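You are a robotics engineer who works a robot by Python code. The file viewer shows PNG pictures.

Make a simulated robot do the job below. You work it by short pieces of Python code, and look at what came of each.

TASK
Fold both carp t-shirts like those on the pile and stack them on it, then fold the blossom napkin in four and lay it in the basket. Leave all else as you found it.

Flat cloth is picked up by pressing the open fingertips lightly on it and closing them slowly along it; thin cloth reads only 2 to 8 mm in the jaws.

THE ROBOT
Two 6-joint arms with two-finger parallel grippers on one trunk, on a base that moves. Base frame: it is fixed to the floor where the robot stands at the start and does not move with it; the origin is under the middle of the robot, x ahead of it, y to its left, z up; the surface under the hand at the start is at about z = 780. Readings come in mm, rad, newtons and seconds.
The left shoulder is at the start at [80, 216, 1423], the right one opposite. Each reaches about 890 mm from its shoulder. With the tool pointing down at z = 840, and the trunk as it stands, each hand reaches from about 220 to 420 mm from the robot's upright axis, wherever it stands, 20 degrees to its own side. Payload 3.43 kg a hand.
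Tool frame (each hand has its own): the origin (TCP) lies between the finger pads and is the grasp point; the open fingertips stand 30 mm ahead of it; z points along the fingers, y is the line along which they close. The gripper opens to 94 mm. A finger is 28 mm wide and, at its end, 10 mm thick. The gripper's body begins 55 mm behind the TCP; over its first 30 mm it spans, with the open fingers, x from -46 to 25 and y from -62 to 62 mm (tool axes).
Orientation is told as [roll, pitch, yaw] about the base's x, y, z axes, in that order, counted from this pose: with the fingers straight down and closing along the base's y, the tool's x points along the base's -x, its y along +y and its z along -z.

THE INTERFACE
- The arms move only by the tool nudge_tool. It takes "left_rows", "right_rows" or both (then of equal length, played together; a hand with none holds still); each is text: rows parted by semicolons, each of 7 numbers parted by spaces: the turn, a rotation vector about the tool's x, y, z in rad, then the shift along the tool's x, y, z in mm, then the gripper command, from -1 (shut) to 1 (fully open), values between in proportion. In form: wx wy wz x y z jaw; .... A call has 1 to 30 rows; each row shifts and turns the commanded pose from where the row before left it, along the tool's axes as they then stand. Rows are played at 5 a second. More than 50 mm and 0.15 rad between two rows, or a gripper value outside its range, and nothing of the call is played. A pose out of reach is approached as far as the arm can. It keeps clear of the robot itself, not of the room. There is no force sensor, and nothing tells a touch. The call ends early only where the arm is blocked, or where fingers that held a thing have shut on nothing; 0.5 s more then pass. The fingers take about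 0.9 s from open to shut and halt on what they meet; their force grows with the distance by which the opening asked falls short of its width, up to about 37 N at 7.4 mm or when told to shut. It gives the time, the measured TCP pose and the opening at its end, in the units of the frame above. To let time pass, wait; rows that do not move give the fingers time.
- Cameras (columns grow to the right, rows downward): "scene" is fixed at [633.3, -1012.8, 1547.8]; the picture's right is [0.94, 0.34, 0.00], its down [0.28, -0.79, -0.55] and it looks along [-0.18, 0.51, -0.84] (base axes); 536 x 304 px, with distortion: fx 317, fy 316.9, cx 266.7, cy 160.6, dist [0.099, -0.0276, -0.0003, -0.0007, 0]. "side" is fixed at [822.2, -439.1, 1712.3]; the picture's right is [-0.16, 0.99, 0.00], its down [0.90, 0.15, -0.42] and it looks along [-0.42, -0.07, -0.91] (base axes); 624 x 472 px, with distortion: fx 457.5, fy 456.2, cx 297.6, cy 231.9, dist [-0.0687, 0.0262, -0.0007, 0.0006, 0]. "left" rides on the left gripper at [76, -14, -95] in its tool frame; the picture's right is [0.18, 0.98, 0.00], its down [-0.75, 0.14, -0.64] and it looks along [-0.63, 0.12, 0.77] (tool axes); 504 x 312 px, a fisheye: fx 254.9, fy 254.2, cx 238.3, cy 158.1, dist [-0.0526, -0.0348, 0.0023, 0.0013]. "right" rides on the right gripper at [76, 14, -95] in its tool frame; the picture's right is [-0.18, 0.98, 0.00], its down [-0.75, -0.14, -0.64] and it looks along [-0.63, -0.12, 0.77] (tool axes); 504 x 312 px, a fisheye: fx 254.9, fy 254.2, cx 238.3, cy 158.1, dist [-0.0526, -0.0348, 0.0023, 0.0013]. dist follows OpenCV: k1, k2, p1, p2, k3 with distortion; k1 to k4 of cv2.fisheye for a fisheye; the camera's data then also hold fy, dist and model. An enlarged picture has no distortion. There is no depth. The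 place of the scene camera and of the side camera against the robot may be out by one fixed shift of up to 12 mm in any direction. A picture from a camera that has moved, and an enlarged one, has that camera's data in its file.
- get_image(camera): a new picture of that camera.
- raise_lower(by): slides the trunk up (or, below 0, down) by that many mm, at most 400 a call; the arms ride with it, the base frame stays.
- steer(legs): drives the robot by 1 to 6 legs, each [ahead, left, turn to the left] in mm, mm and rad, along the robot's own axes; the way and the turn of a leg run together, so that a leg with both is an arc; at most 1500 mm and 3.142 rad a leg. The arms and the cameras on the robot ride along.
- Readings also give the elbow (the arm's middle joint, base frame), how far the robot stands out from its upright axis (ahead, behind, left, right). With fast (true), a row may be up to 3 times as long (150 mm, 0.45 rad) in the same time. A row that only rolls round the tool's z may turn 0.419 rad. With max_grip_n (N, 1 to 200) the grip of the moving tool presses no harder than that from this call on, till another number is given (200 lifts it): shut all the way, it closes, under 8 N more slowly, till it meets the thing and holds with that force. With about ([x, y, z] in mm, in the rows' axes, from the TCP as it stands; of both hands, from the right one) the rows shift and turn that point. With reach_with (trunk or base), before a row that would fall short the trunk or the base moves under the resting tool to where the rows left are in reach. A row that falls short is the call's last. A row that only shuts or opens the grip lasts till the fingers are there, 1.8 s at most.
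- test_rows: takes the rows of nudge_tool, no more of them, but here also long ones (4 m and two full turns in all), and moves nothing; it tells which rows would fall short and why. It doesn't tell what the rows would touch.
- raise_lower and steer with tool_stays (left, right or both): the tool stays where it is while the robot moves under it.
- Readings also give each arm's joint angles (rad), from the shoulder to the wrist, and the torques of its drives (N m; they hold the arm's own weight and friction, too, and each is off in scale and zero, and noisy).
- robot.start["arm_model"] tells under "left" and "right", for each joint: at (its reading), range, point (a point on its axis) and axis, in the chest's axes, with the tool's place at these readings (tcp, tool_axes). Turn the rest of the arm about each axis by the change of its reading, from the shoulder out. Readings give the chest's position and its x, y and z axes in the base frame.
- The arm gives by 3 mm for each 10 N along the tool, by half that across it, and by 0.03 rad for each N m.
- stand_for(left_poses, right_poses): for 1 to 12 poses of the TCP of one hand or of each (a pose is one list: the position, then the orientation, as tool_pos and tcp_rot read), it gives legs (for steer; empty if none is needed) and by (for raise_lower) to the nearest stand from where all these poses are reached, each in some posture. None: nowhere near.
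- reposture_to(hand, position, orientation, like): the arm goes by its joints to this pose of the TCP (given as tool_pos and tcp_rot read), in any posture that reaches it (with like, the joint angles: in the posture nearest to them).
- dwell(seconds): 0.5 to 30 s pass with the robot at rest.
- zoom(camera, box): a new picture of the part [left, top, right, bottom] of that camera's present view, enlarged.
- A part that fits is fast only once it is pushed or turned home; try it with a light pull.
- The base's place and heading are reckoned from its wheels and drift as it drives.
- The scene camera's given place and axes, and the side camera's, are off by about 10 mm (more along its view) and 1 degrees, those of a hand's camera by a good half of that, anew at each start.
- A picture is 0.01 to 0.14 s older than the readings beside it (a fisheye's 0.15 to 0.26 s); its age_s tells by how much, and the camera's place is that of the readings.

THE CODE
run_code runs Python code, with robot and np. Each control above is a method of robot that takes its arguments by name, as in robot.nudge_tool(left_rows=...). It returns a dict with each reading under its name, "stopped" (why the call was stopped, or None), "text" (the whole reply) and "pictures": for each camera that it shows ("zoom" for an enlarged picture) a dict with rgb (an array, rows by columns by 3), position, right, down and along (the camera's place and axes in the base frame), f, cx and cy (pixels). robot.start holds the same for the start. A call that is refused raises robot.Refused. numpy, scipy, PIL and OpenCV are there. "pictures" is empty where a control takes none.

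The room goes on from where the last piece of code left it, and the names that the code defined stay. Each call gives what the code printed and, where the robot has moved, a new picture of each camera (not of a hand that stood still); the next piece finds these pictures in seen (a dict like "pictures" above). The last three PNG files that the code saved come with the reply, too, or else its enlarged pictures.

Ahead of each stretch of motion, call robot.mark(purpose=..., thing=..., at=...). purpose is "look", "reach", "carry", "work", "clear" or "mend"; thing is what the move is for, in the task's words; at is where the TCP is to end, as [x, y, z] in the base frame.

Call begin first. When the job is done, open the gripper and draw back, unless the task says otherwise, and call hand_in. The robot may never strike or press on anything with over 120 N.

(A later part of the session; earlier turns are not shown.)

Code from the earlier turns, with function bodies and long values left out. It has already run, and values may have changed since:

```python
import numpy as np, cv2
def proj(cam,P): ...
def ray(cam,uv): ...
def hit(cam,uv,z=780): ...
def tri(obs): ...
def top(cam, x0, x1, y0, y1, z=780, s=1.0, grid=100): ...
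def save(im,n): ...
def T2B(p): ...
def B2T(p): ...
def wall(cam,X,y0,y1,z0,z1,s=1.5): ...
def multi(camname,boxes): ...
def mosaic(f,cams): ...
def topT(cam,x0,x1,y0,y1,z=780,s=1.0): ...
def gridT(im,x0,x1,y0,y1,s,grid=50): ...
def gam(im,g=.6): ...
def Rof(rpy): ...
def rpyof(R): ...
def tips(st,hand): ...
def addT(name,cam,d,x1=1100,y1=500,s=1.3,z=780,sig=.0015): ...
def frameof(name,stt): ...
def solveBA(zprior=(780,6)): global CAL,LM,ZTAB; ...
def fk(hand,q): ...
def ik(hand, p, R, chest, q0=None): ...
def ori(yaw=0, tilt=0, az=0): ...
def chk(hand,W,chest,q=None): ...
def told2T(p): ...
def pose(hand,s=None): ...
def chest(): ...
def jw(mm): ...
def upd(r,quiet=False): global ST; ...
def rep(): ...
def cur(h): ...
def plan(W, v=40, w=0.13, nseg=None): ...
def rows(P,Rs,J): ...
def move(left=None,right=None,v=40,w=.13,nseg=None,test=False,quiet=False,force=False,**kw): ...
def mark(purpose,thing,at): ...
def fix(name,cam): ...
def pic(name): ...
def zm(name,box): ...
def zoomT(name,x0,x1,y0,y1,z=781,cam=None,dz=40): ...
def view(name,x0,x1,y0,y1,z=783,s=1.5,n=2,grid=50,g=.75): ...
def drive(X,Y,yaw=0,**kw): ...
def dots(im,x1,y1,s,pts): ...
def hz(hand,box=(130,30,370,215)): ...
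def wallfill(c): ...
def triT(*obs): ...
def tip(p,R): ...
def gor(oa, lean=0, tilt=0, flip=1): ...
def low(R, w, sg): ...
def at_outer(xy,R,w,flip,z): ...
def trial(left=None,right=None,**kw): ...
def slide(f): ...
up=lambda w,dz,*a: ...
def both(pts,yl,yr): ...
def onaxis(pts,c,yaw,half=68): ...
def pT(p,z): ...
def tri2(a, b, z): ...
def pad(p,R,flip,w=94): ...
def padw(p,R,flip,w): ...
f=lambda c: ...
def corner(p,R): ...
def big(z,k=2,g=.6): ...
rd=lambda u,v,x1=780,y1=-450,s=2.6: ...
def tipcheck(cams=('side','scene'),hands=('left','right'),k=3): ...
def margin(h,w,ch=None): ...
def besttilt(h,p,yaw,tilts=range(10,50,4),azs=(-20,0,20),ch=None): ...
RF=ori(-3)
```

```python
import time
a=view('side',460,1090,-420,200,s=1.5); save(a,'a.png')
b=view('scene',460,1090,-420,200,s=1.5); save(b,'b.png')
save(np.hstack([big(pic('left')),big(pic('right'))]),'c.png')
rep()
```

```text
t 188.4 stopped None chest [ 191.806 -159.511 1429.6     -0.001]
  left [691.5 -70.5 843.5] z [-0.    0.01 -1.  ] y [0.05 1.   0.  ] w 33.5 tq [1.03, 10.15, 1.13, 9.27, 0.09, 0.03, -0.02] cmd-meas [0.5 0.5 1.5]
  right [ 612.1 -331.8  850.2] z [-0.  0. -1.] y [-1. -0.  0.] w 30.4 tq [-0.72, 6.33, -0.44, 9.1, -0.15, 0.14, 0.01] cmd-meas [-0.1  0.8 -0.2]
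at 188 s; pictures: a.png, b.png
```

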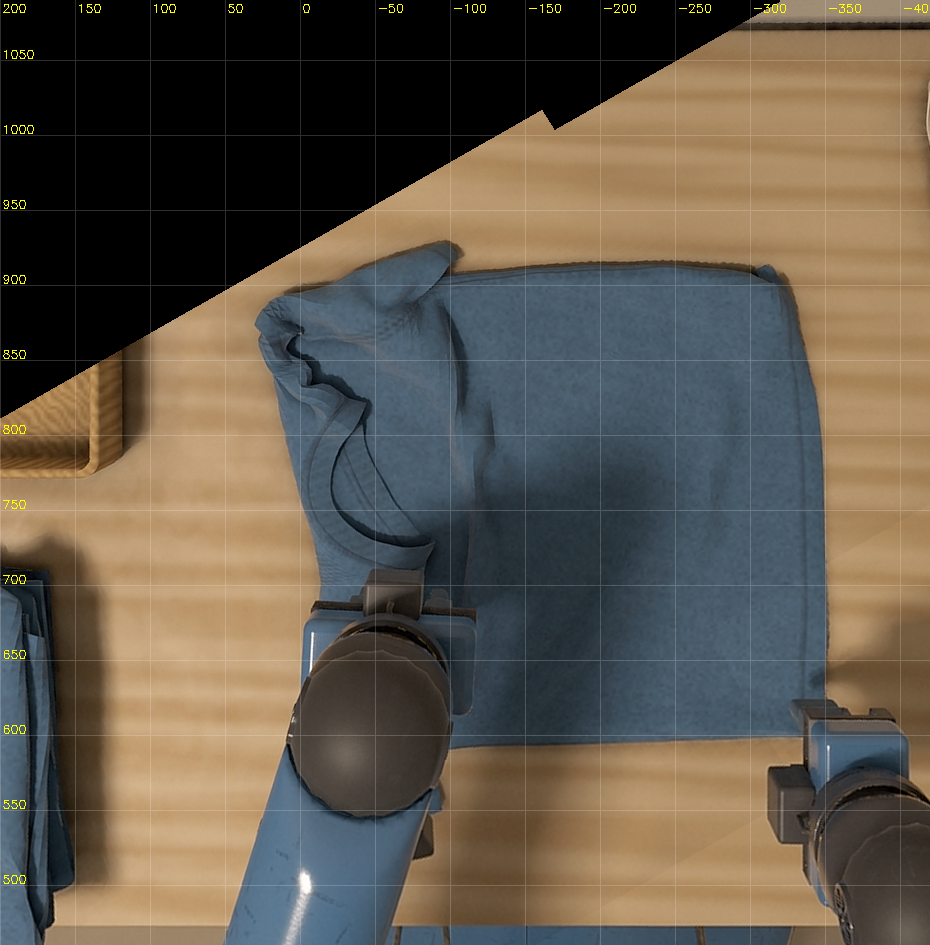

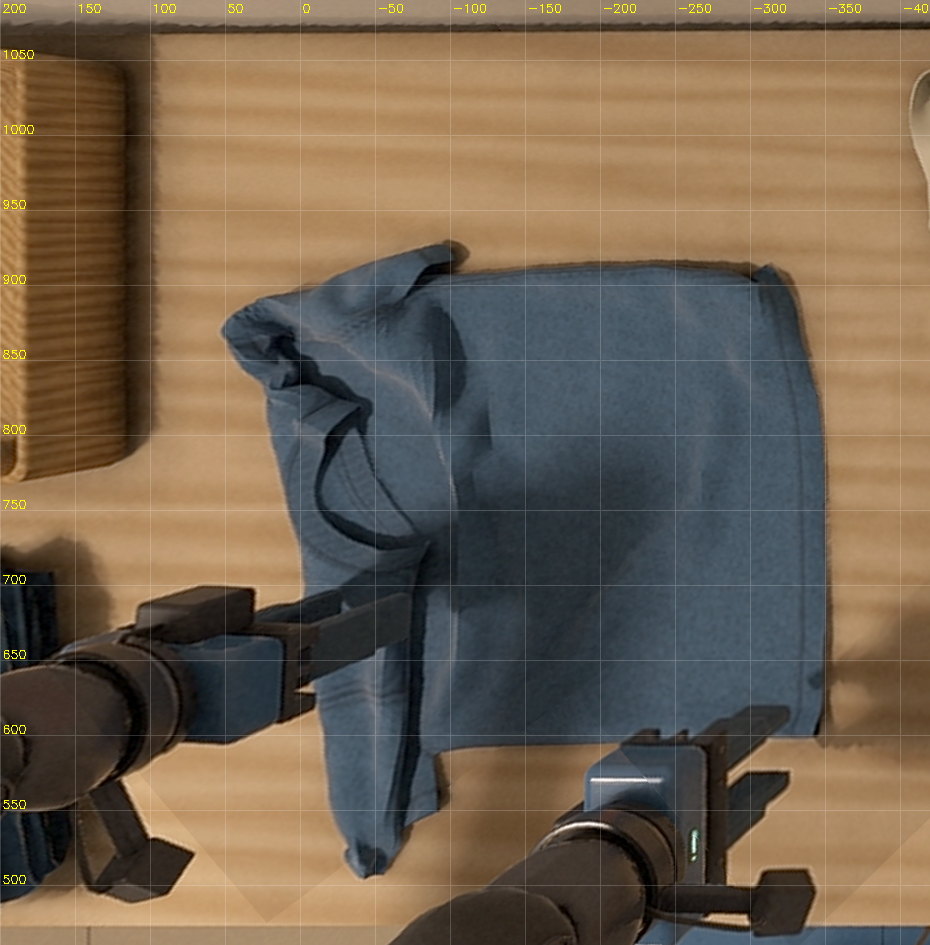

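```python
save(hz('left',(100,10,400,240)),'c.png')
z=zoomT('scene',500,950,-150,80); save(gam(z['rgb'],.6),'d.png')
```

```text
at 188 s; pictures: c.png, d.png
```

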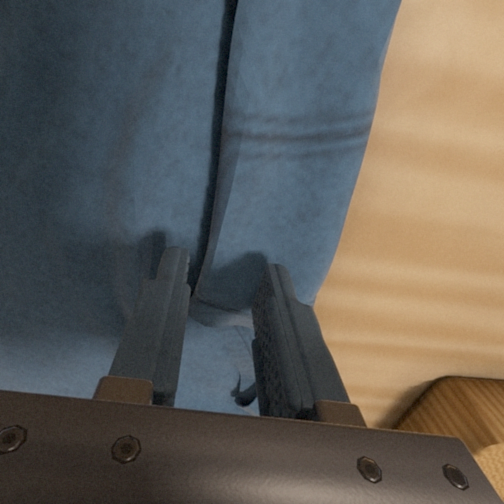

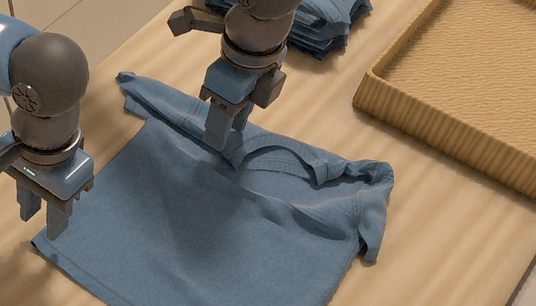

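```python
save(hz('right',(100,10,400,240)),'c.png')
save(view('right',560,680,-400,-280,z=782,s=5,n=1,grid=20),'d.png')
save(view('left',620,780,-140,20,z=790,s=4,n=1,grid=20),'e.png')
```

```text
at 188 s; pictures: c.png, d.png, e.png
```

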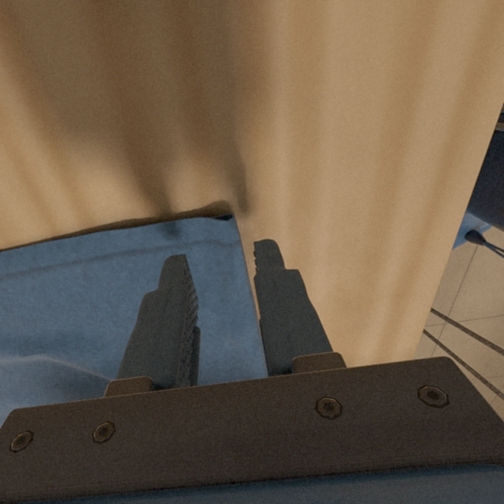

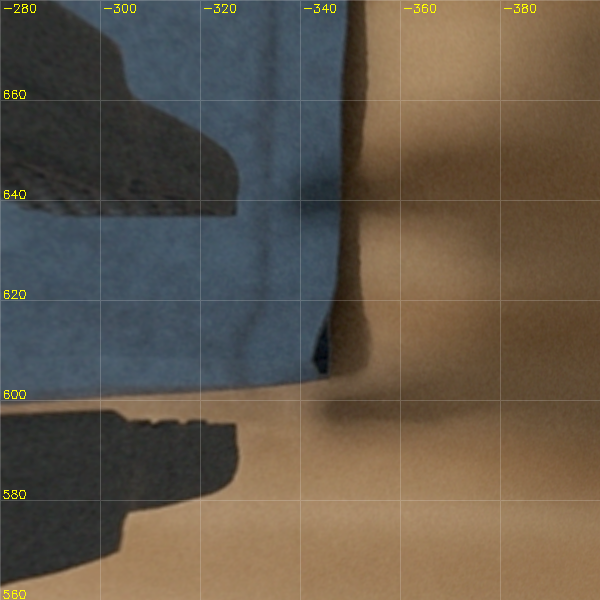

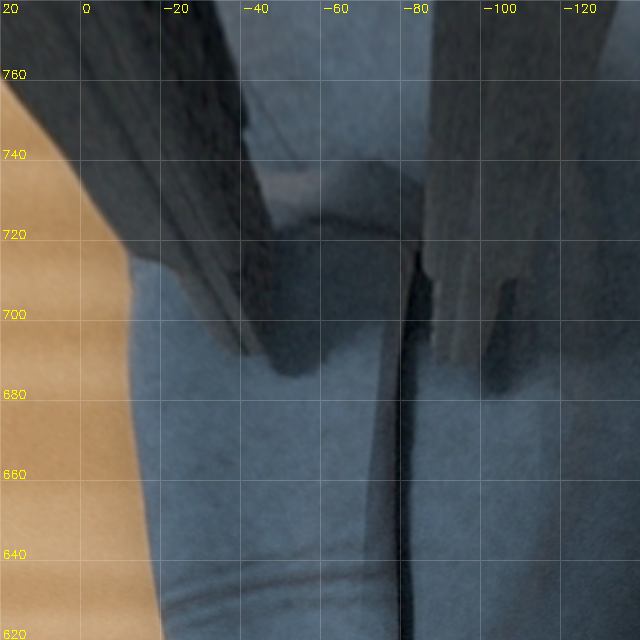

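```python
RF=ori(-3); RB=gor(180,6,0,1)
pb=at_outer((598,-331),RB,30,1,779.3); print(pb)
mark('reach','carp t-shirt',(692,-70,818))
move(left=[((692,-70,817.5),RF,34)],right=[(pb,RB,30)],v=14)
mark('work','carp t-shirt',(692,-58,818))
move(left=[((692.5,-58,817.5),RF,0),((692.5,-58,817.5),RF,0)],right=[(pb+[14,0,.8],RB,0),(pb+[14,0,.8],RB,0)],nseg=[5,1])
move(left=[((692,-45,846),RF,0)],v=16)
save(hz('left',(100,10,400,240)),'c.png');save(hz('right',(100,10,400,240)),'d.png')
```

```text
[ 609.782 -331.     811.54 ]
3 rows
t 189.4 stopped None chest [ 190.917 -159.412 1429.7     -0.001]
  left [691.9 -70.  817. ] z [ 0.  0. -1.] y [0.05 1.   0.  ] w 33.5 tq [0.53, 9.35, 0.95, 8.73, -0.01, 0.05, -0.01] cmd-meas [0.1 0.  0.5]
  right [ 609.5 -330.8  812.5] z [ 0.1  -0.   -0.99] y [-0.99 -0.   -0.1 ] w 30.4 tq [-0.33, 5.78, -0.43, 7.73, -0.07, 0.6, -0.09] cmd-meas [ 0.3 -0.2 -1. ]
6 rows
t 191.5 stopped None chest [ 191.199 -159.308 1429.6     -0.001]
  left [692.1 -58.9 816.9] z [ 0.  0. -1.] y [0.05 1.   0.  ] w 2.2 tq [0.51, 9.7, 0.87, 8.46, 0.04, 0.03, 0.0] cmd-meas [0.4 0.9 0.6]
  right [ 623.1 -330.6  813.1] z [ 0.1  -0.   -0.99] y [-0.99 -0.   -0.1 ] w 2.5 tq [-0.22, 6.17, -0.76, 8.35, -0.13, 0.19, -0.02] cmd-meas [ 0.7 -0.4 -0.8]
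2 rows
t 192.3 stopped None chest [ 191.036 -159.155 1429.6     -0.001]
  left [690.9 -44.9 844.7] z [ 0.  0. -1.] y [0.05 1.   0.  ] w 2.2 tq [0.59, 9.88, 0.9, 8.45, -0.04, 0.01, -0.05] cmd-meas [ 1.1 -0.1  1.3]
  right [ 623.1 -330.5  813.2] z [ 0.1  -0.   -0.99] y [-0.99 -0.   -0.1 ] w 2.5 tq [-0.52, 5.85, -0.6, 8.44, -0.11, 0.24, -0.04] cmd-meas [ 0.7 -0.5 -0.9]
at 192 s; pictures: scene, right, left, side, c.png, d.png
```

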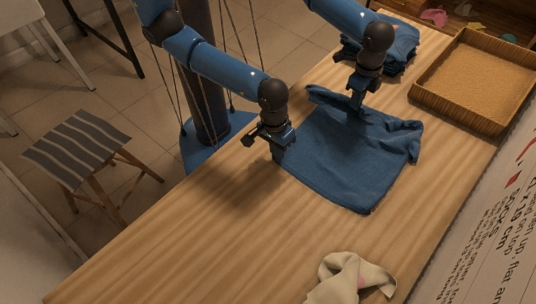

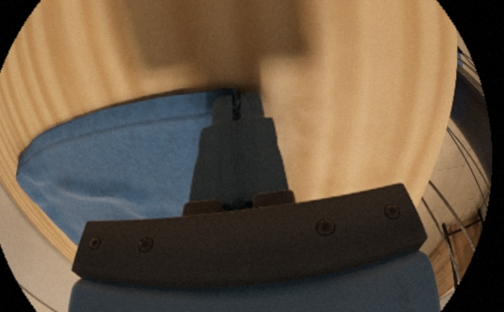

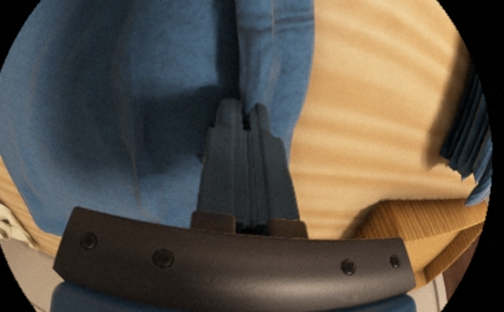

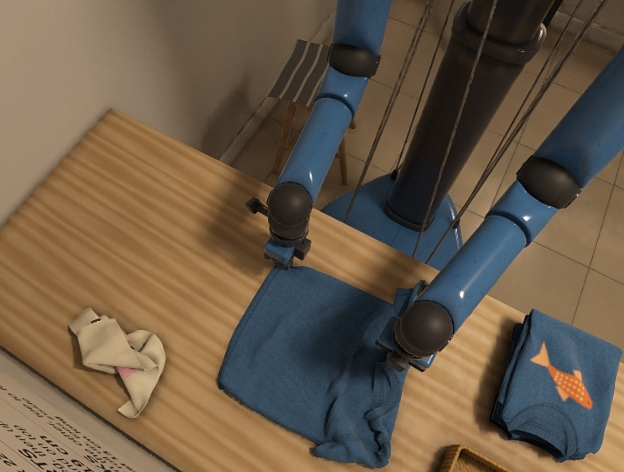

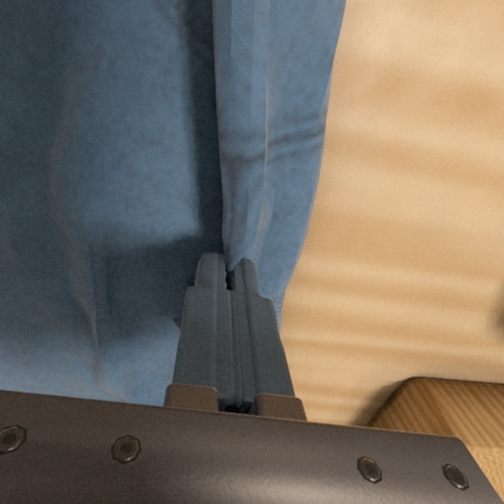

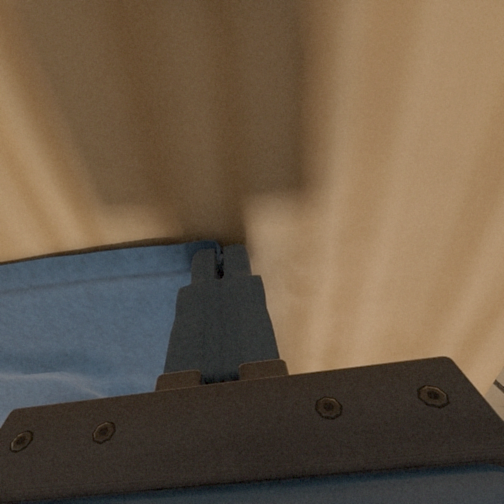

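```python
mark('work','carp t-shirt',(684,66,856))
move(left=[((690,-12,880),RF,0),((686,35,880),RF,0),((684,66,858),RF,0)],right=[((620,-332,816),RB,0),((616,-334,817),RB,0),((612,-336,817),RB,0)],v=24)
a=view('side',460,1090,-420,200,s=1.3); save(a,'a.png')
b=view('scene',460,1090,-420,200,s=1.3); save(b,'b.png')
save(hz('left',(60,10,420,260)),'c.png')
```

```text
6 rows
t 194.0 stopped None chest [ 191.48  -159.204 1429.6     -0.001]
  left [683.6  65.6 857.2] z [ 0. -0. -1.] y [ 0.05  1.   -0.  ] w 2.2 tq [1.15, 9.08, 1.11, 8.61, -0.36, 0.13, -0.01] cmd-meas [0.4 0.4 0.8]
  right [ 611.8 -335.8  817.2] z [ 0.1   0.   -0.99] y [-0.99 -0.   -0.1 ] w 2.5 tq [-0.06, 5.03, -0.57, 8.71, -0.33, 0.3, -0.01] cmd-meas [ 0.2 -0.2 -0.2]
at 194 s; pictures: scene, right, left, side, a.png, b.png, c.png
```

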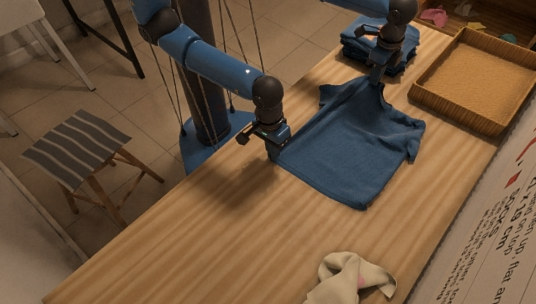

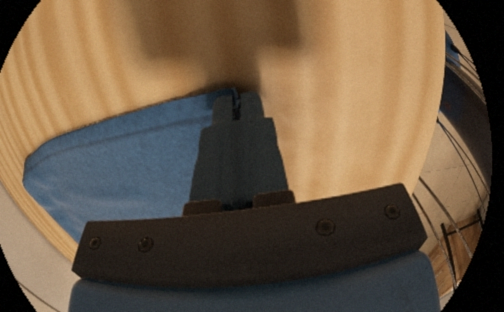

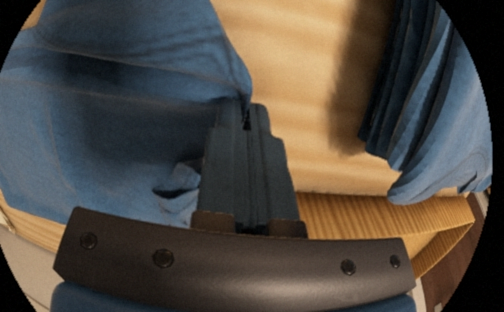

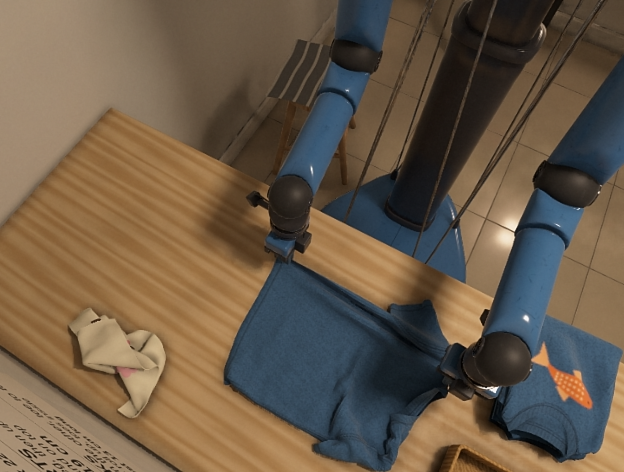

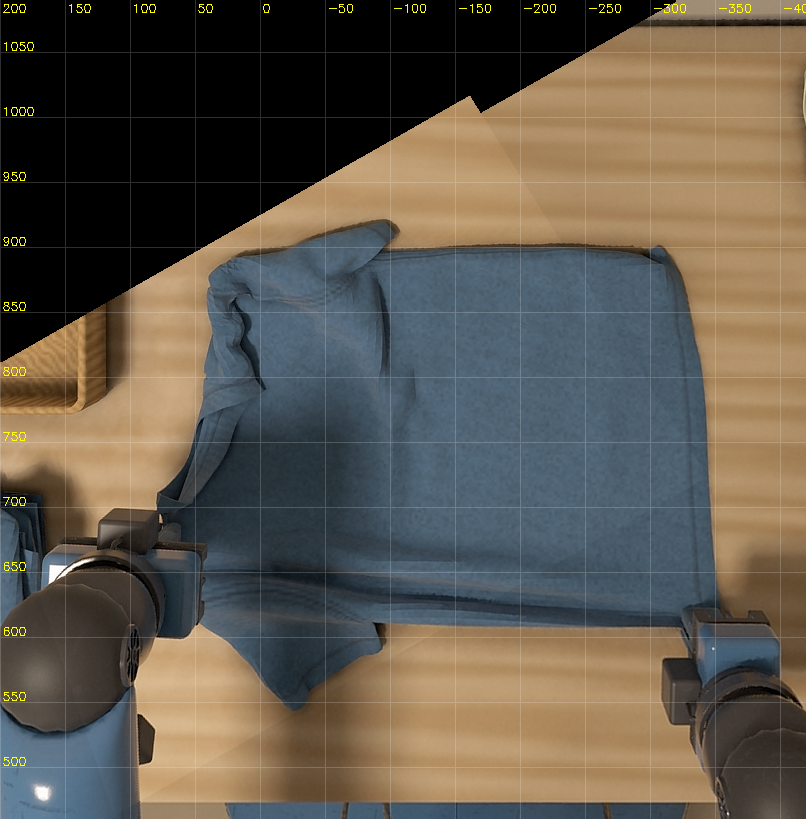

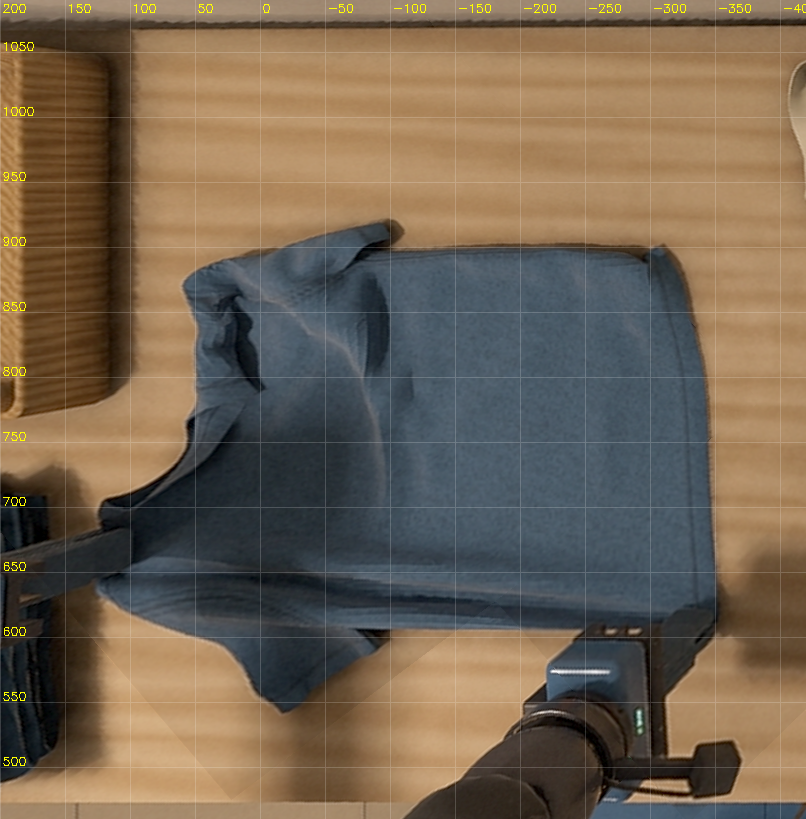

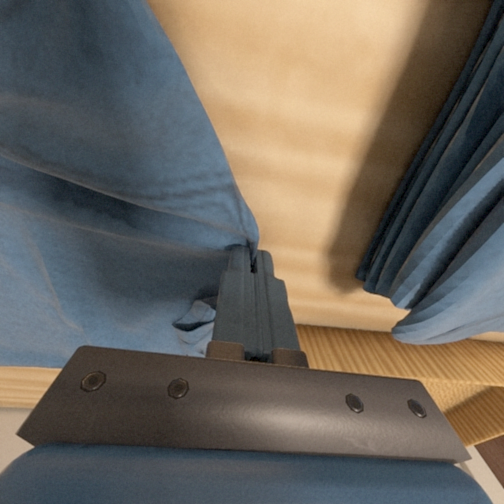

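```python
z=zoomT('scene',770,950,-130,60); save(big(z,2),'a.png')
z=zoomT('side',770,950,-130,60); save(big(z,1.5),'b.png')
z=zoomT('scene',520,720,-130,90); save(big(z,2),'c.png')
```

```text
at 194 s; pictures: a.png, b.png, c.png
```

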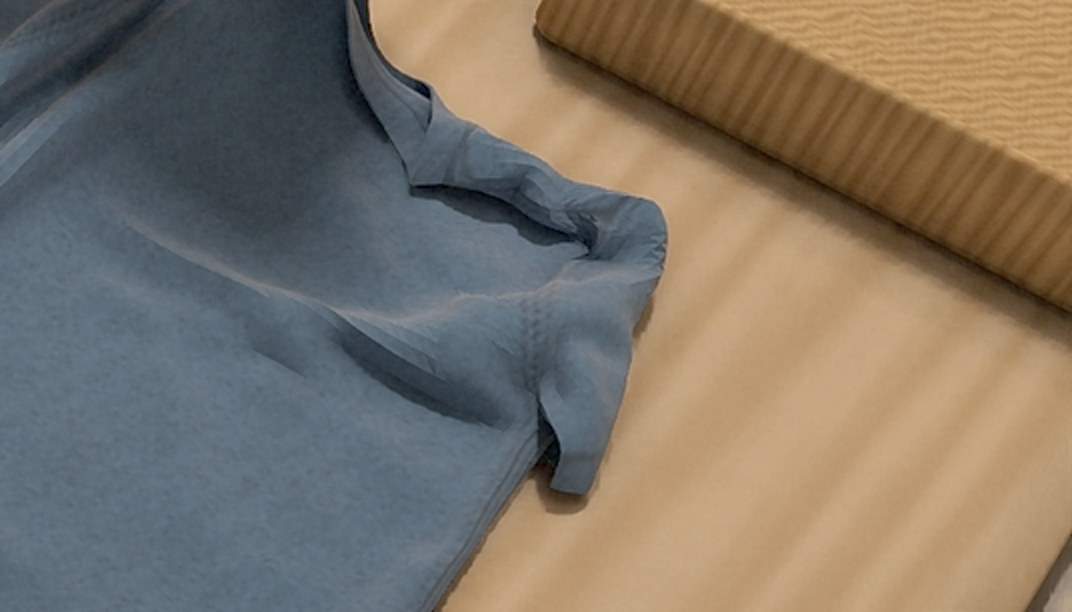

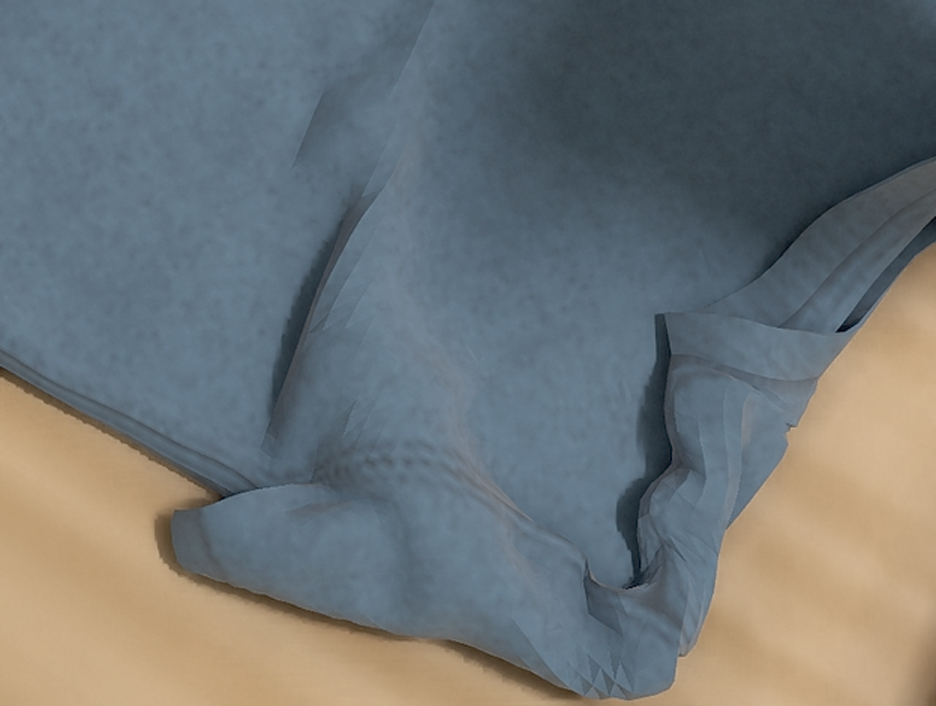

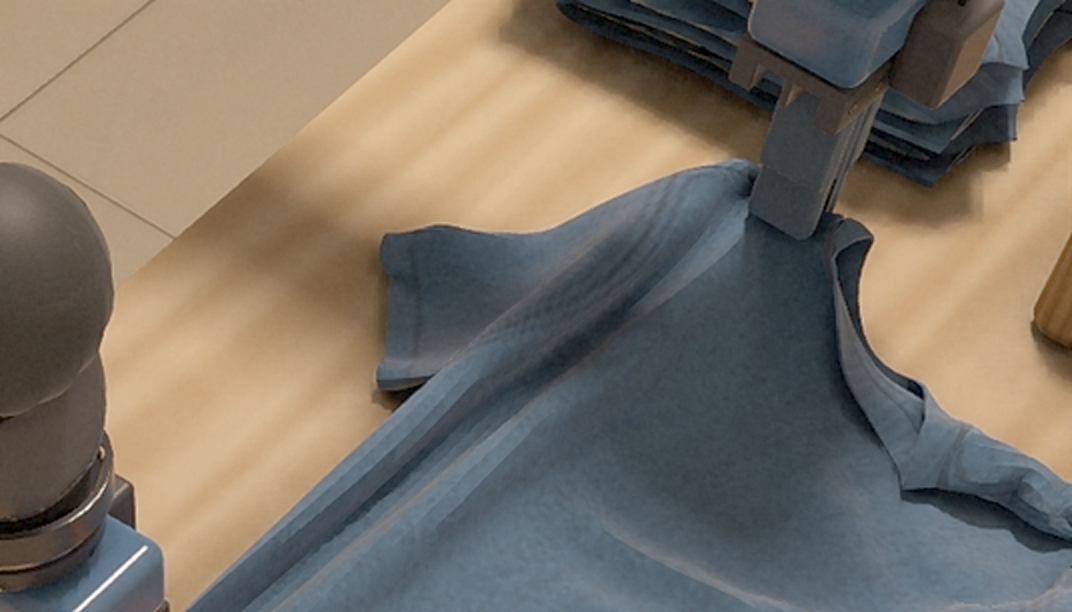

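```python
mark('work','carp t-shirt',(683,72,818))
R8=ori(-3,8,-90)
move(left=[tip((683,70,800),R8)+(0,),tip((683,71,789),R8)+(0,)],v=16)
mark('clear','carp t-shirt',(680,74,850))
move(left=[tip((683,71,790),R8)+(26,),tip((683,74,794),R8)+(26,)],nseg=[2,1],quiet=True)
RC=gor(205,6,0,-1)
mark('reach','carp t-shirt',(545,-5,865))
move(left=[((675,68,862),ori(-10,4,-90),30),((548,-2,868),RC,34)],v=36)
a=view('side',460,1090,-420,200,s=1.3); save(a,'a.png')
b=view('scene',460,1090,-420,200,s=1.3); save(b,'b.png')
save(view('left',470,670,-120,80,z=784,s=3.5,n=1,grid=20),'c.png')
```

```text
3 rows
t 195.0 stopped None chest [ 191.362 -159.461 1429.7     -0.001]
  left [682.7  74.5 818.9] z [ 0.01 -0.14 -0.99] y [ 0.05  0.99 -0.14] w 2.5 tq [1.17, 7.89, 0.89, 8.11, -0.3, 0.07, -0.03] cmd-meas [ 0.3  0.7 -0.2]
  right [ 611.7 -335.9  817.2] z [ 0.1   0.   -0.99] y [-0.99 -0.   -0.1 ] w 2.5 tq [0.02, 5.51, -0.67, 8.38, -0.33, 0.21, -0.07] cmd-meas [ 0.3 -0.1 -0.2]
10 rows
t 199.2 stopped None chest [ 190.567 -159.327 1429.6     -0.001]
  left [546.5  -2.6 867. ] z [ 0.1   0.05 -0.99] y [0.9  0.42 0.11] w 33.5 tq [0.88, 3.82, 1.12, 8.85, -0.1, 0.1, 0.04] cmd-meas [1.5 0.6 1. ]
  right [ 611.3 -335.9  817.4] z [ 0.1  -0.   -0.99] y [-0.99 -0.   -0.1 ] w 2.5 tq [-0.28, 5.06, -0.46, 8.89, -0.17, 0.33, -0.02] cmd-meas [ 0.7 -0.1 -0.4]
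at 199 s; pictures: scene, left, side, a.png, b.png, c.png
```

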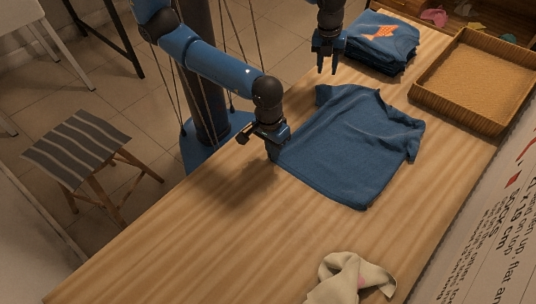

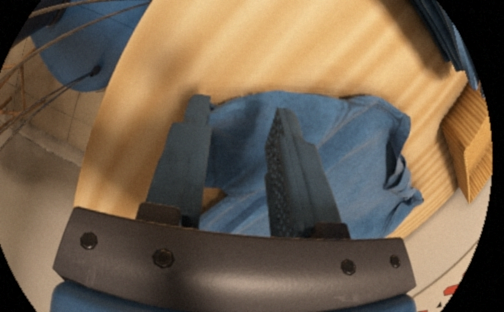

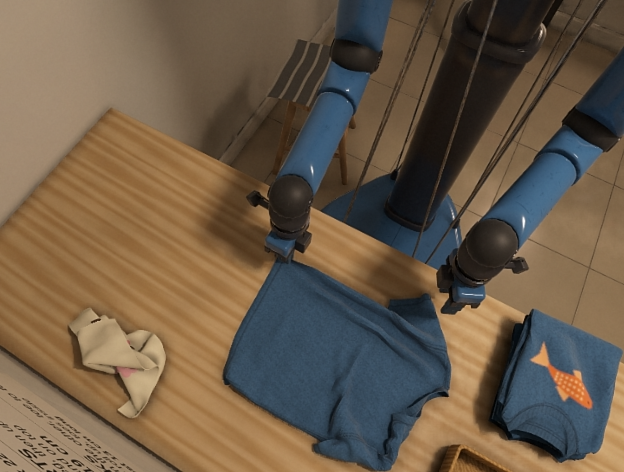

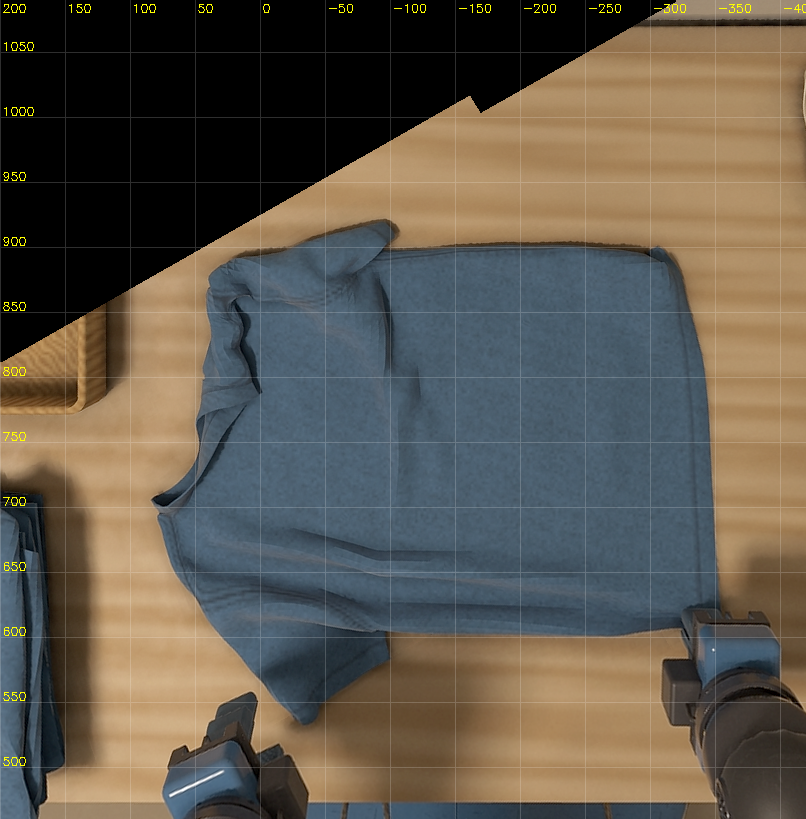

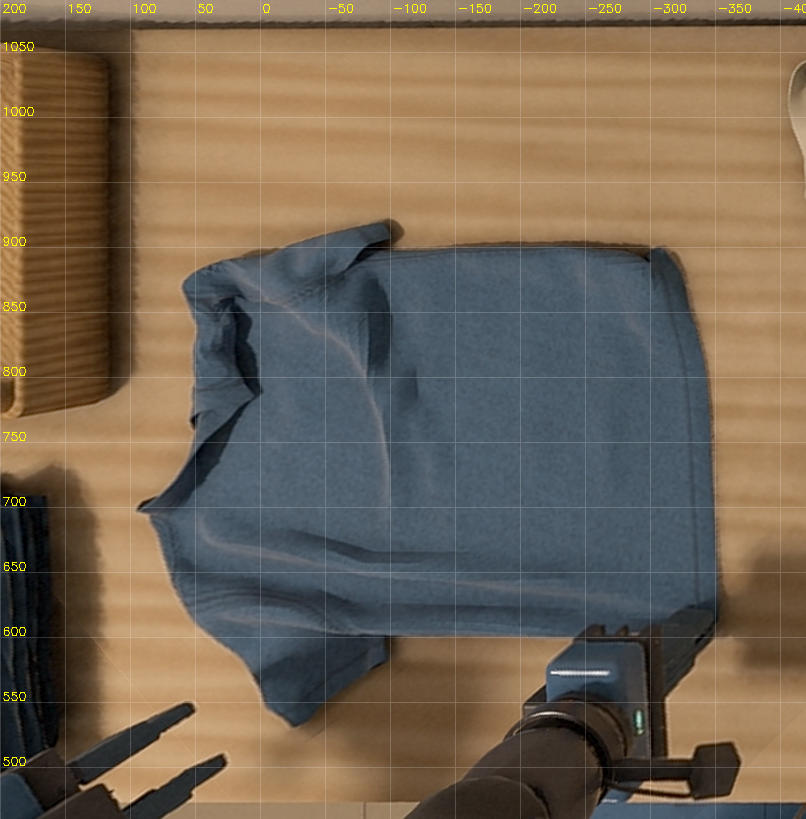

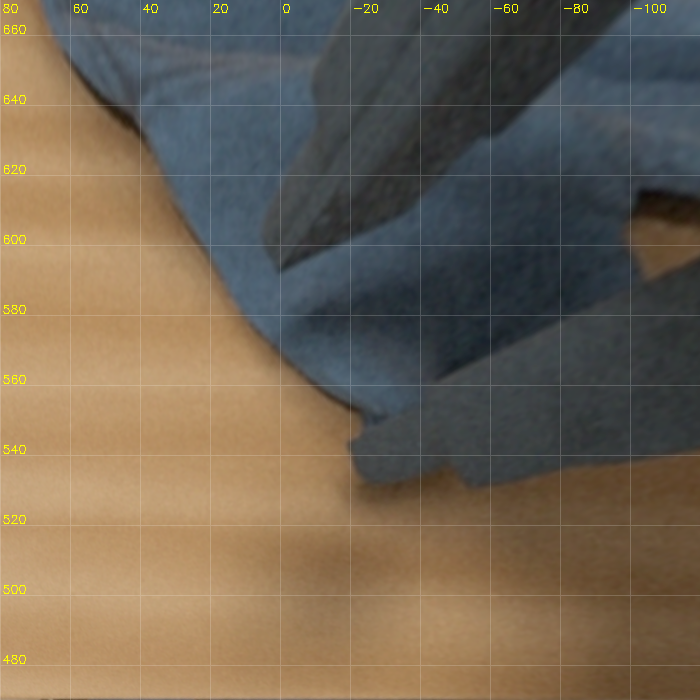

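```python
z1=zoomT('scene',510,640,-120,40); save(big(z1,2),'a.png')
z2=zoomT('side',510,640,-120,40); save(big(z2,1.5),'b.png')
z3=zm('left',(130,50,330,200)); save(big(z3,1.5),'c.png')
print(z1['rgb'].shape,z2['rgb'].shape,z3['rgb'].shape)
```

```text
(306, 536, 3) (471, 624, 3) (504, 504, 3)
at 199 s; pictures: a.png, b.png, c.png
```

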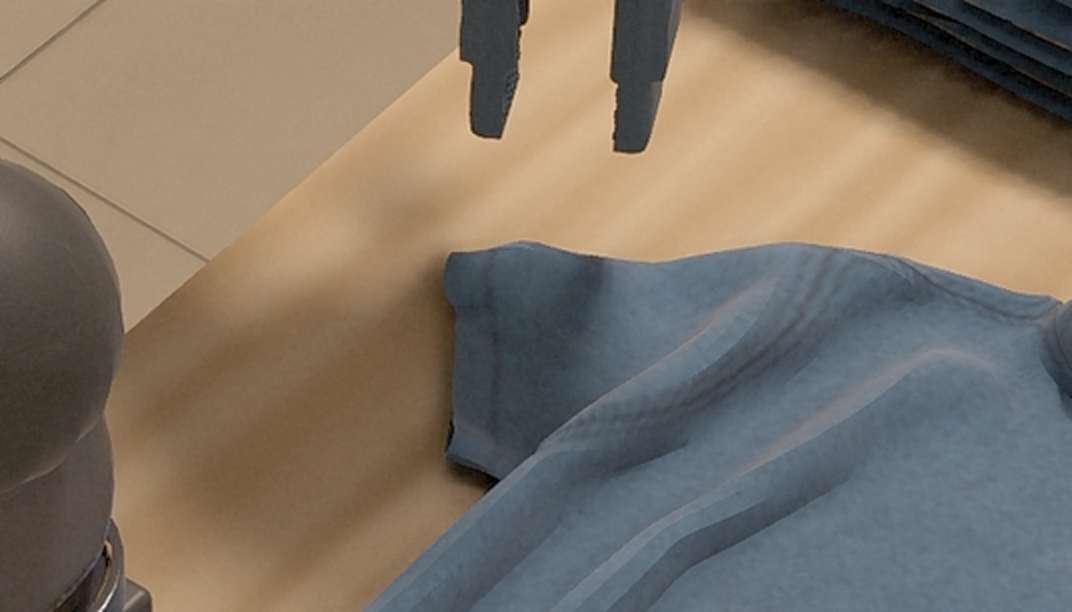

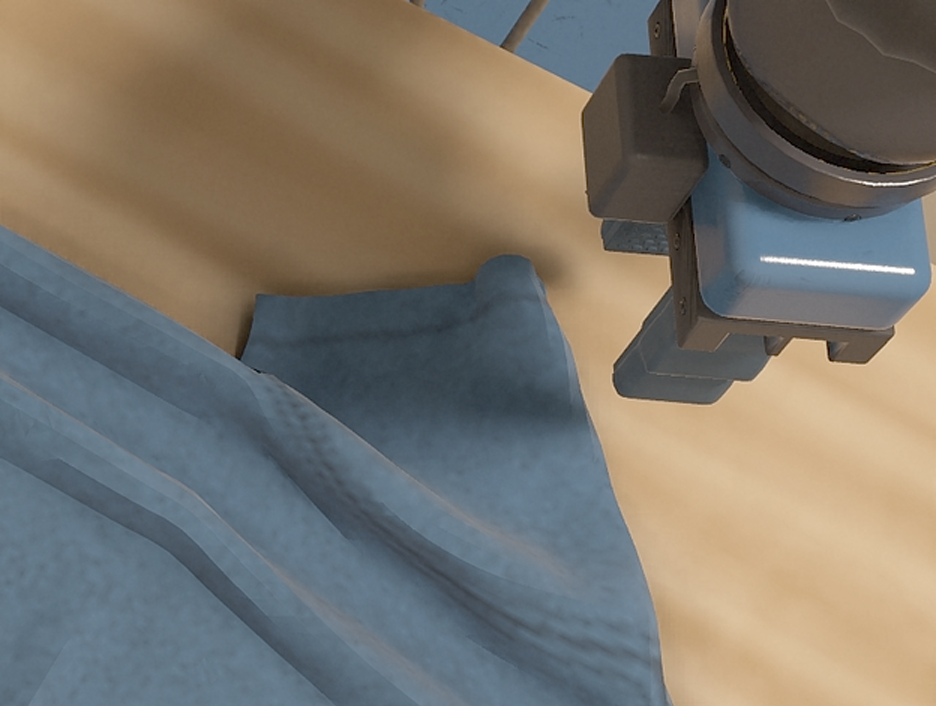

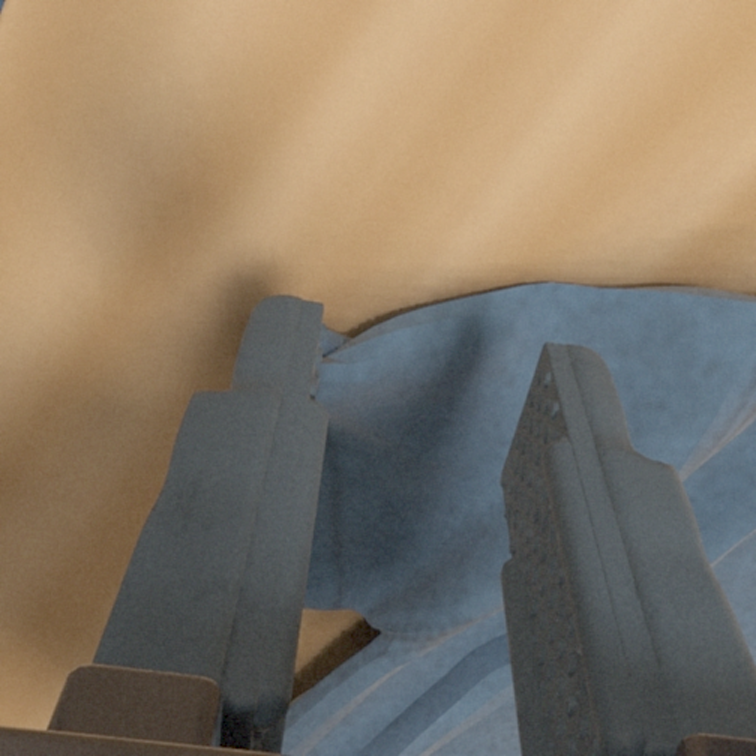

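```python
print(triT((z1,np.array([455,432])/2),(z2,np.array([258,294])/1.5)))
print(triT((z1,np.array([452,308])/2),(z2,np.array([474,282])/1.5)))
print(triT((z1,np.array([448,256])/2),(z2,np.array([522,258])/1.5)))
print(triT((z1,np.array([540,452])/2),(z2,np.array([262,372])/1.5)))
print(tri2((705,83),(698,94),783))
```

```text
(array([ 587.4, -100. ,  796.8]), [1.0, 1.0])
(array([546.5, -44.1, 781.6]), [0.5, 0.5])
(array([536.9, -35.5, 792.1]), [0.3, 0.3])
(array([609.9, -88.9, 796. ]), [0.6, 0.6])
(array([705. ,  79.8, 795.8]), [2.9, 2.9])
at 199 s; pictures: none, as the robot has not moved
```

```python
RC=gor(216,6,0,-1); pc=at_outer((551,-58),RC,34,-1,779.3); u=np.array([.81,.59,0]); print(pc)
ch=chest()
for t in (0,-8,-15):
    print(t,margin('left',tip((802,-54,792),ori(-110,t)))[0],margin('right',tip((742,-336,790),ori(90,t)))[0])
for cz in (1430,1380,1330,1300):
    c=ch.copy(); c[2]=cz
    print(cz,[round(margin(h,w,c)[0],2) for h,w in (('left',tip((802,-54,792),ori(-110,-15))),('right',tip((742,-336,790),ori(90,-20))),('left',tip((985,50,1150),ori(-90,45))),('left',tip((860,50,1120),ori(-90,35))),('left',tip((750,50,1000),ori(-90,25))),('left',tip((605,50,790),ori(-90,35))),('left',tip((605,50,790),ori(-90,15))),('left',tip((675,55,781),ori(-90,8))),('left',tip((950,0,781),ori(-90,15))))])
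```

```text
[562.141 -49.906 811.749]
0 0.49060526684543027 0.5716226527883026
-8 -0.14348769535940947 0.5176501208928745
-15 -0.32922565767414746 0.5058957526582717
Traceback (most recent call last):
  File "code93", line 6, in <module>
    c=ch.copy(); c[2]=cz
      ^^^^^^^
AttributeError: 'tuple' object has no attribute 'copy'
at 199 s; pictures: none, as the robot has not moved
```

```python
for cz in (1430,1380,1330,1300):
    c=list(ch); c[2]=cz
    print(cz,[round(margin(h,w,c)[0],2) for h,w in (('left',(pc,RC)),('left',tip((802,-54,792),ori(-110,-15))),('right',tip((742,-336,790),ori(90,-20))),('left',tip((985,50,1150),ori(-90,45))),('left',tip((860,50,1120),ori(-90,35))),('left',tip((750,50,1000),ori(-90,25))),('left',tip((605,50,790),ori(-90,35))),('left',tip((605,50,790),ori(-90,15))),('left',tip((675,55,781),ori(-90,8))),('left',tip((950,0,781),ori(-90,15))))])
```

```text
1430 [np.float64(0.53), np.float64(-0.33), np.float64(-0.08), np.float64(0.65), np.float64(0.3), np.float64(0.32), np.float64(0.76), np.float64(0.74), np.float64(0.64), np.float64(-0.58)]
1380 [np.float64(0.38), np.float64(-0.13), np.float64(0.31), np.float64(0.54), np.float64(0.17), np.float64(0.16), np.float64(0.62), np.float64(0.59), np.float64(0.48), np.float64(-0.33)]
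1330 [np.float64(0.22), np.float64(0.4), np.float64(0.11), np.float64(0.44), np.float64(0.05), np.float64(0.01), np.float64(0.45), np.float64(0.43), np.float64(0.32), np.float64(-0.13)]
1300 [np.float64(0.12), np.float64(0.25), np.float64(0.0), np.float64(0.39), np.float64(-0.03), np.float64(-0.13), np.float64(0.36), np.float64(0.33), np.float64(0.23), np.float64(-0.02)]
at 199 s; pictures: none, as the robot has not moved
```

```python
mark('reach','carp t-shirt',pc)
move(left=[(pc+[-1,0,22],RC,34),(pc,RC,34)],v=[32,12])
mark('work','carp t-shirt',(802,-54,826))
move(left=[(pc+15*u+[0,0,.8],RC,0),(pc+15*u+[0,0,.8],RC,0)],nseg=[5,1])
move(left=[((588,-45,850),ori(-62,4),0)],v=20)
save(hz('left',(100,10,400,240)),'c.png')
```

```text
4 rows
t 200.2 stopped None chest [ 189.727 -158.784 1429.9     -0.001]
  left [561.1 -49.7 813.7] z [ 0.09  0.06 -0.99] y [0.8  0.59 0.11] w 33.2 tq [0.81, 3.58, 1.03, 5.78, 0.07, 0.38, -0.02] cmd-meas [ 1.  -0.2 -2. ]
  right [ 610.8 -335.6  817.6] z [ 0.1  -0.   -0.99] y [-0.99 -0.   -0.1 ] w 2.5 tq [-0.38, 5.78, -0.48, 8.63, -0.15, 0.36, -0.04] cmd-meas [ 1.2 -0.4 -0.6]
6 rows
t 201.8 stopped None chest [ 190.883 -159.318 1429.6     -0.001]
  left [574.1 -41.4 812.8] z [ 0.09  0.06 -0.99] y [0.8  0.59 0.11] w 3.4 tq [1.07, 3.86, 0.9, 7.57, -0.12, 0.14, -0.02] cmd-meas [ 0.1  0.4 -0.3]
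  right [ 611.4 -336.   817.2] z [ 0.1  -0.   -0.99] y [-0.99 -0.   -0.1 ] w 2.5 tq [-0.03, 5.51, -0.67, 9.11, -0.14, 0.13, -0.06] cmd-meas [ 0.6 -0.  -0.2]
3 rows
t 202.9 stopped None chest [ 191.327 -159.367 1429.6     -0.001]
  left [587.6 -45.8 848.9] z [ 0.07  0.   -1.  ] y [0.88 0.47 0.07] w 3.4 tq [1.03, 5.69, 1.03, 8.73, 0.07, 0.14, -0.05] cmd-meas [0.4 0.8 1.1]
  right [ 611.7 -336.   817.2] z [ 0.1  -0.   -0.99] y [-0.99 -0.   -0.1 ] w 2.5 tq [-0.39, 5.69, -0.55, 9.01, -0.14, 0.27, -0.05] cmd-meas [ 0.3 -0.  -0.2]
at 203 s; pictures: scene, left, side, c.png
```

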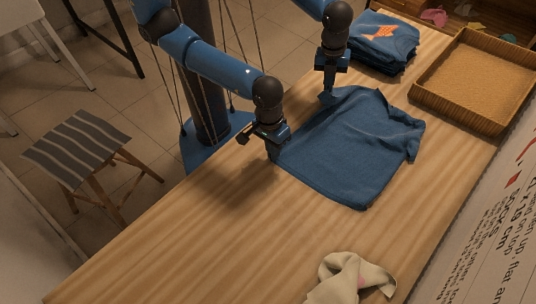

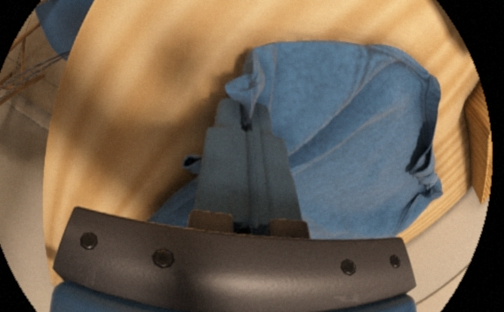

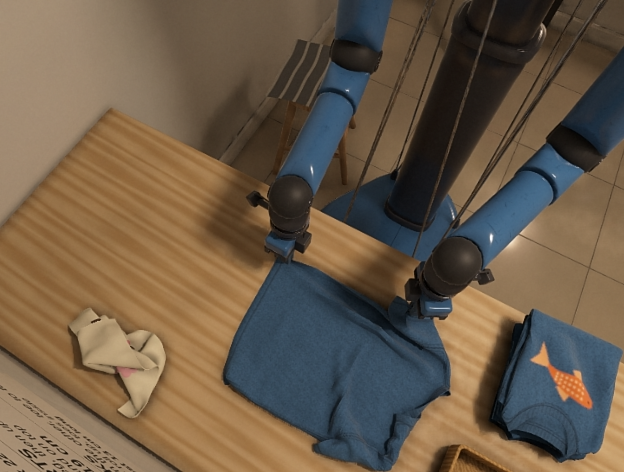

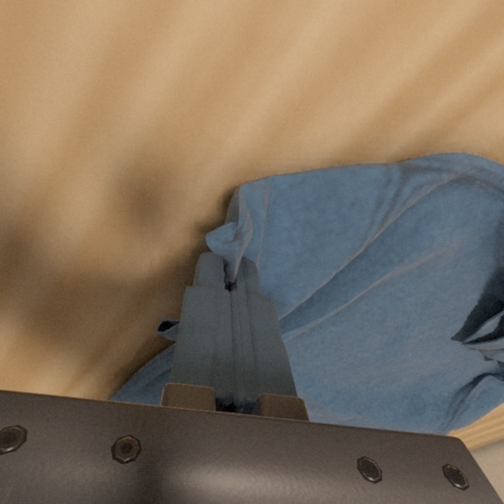

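```python
L=[tip((630,-42,872),ori(-76,2))+(0,),tip((688,-40,893),ori(-92,0))+(0,),tip((748,-41,868),ori(-108,0))+(0,),tip((788,-43,815),ori(-120,0))+(0,)]
Rr=[tip((634,-336,816),ori(90,4))+(0,),tip((672,-336,835),ori(90,0))+(0,),tip((710,-336,825),ori(90,-4))+(0,),tip((736,-336,800),ori(90,-7))+(0,)]
move(left=L,right=Rr,v=26)
a=view('side',560,1000,-400,140,s=1.6); save(a,'a.png')
b=view('scene',560,1000,-400,140,s=1.6); save(b,'b.png')
save(big(pic('left'),2,.7),'c.png')
```

```text
12 rows
t 205.9 stopped None chest [ 190.695 -159.387 1429.6     -0.001]
  left [787.8 -43.1 844.8] z [ 0.01  0.01 -1.  ] y [ 0.87 -0.5   0.  ] w 3.4 tq [0.51, 13.22, 1.07, 8.96, -0.08, 0.03, -0.01] cmd-meas [0.2 0.1 0.2]
  right [ 738.9 -335.2  829.8] z [-0.12 -0.   -0.99] y [-0.99  0.    0.12] w 2.5 tq [-0.23, 12.58, -0.53, 8.83, -0.12, -0.21, -0.06] cmd-meas [ 0.7 -0.8 -0. ]
at 206 s; pictures: scene, right, left, side, a.png, b.png, c.png
```

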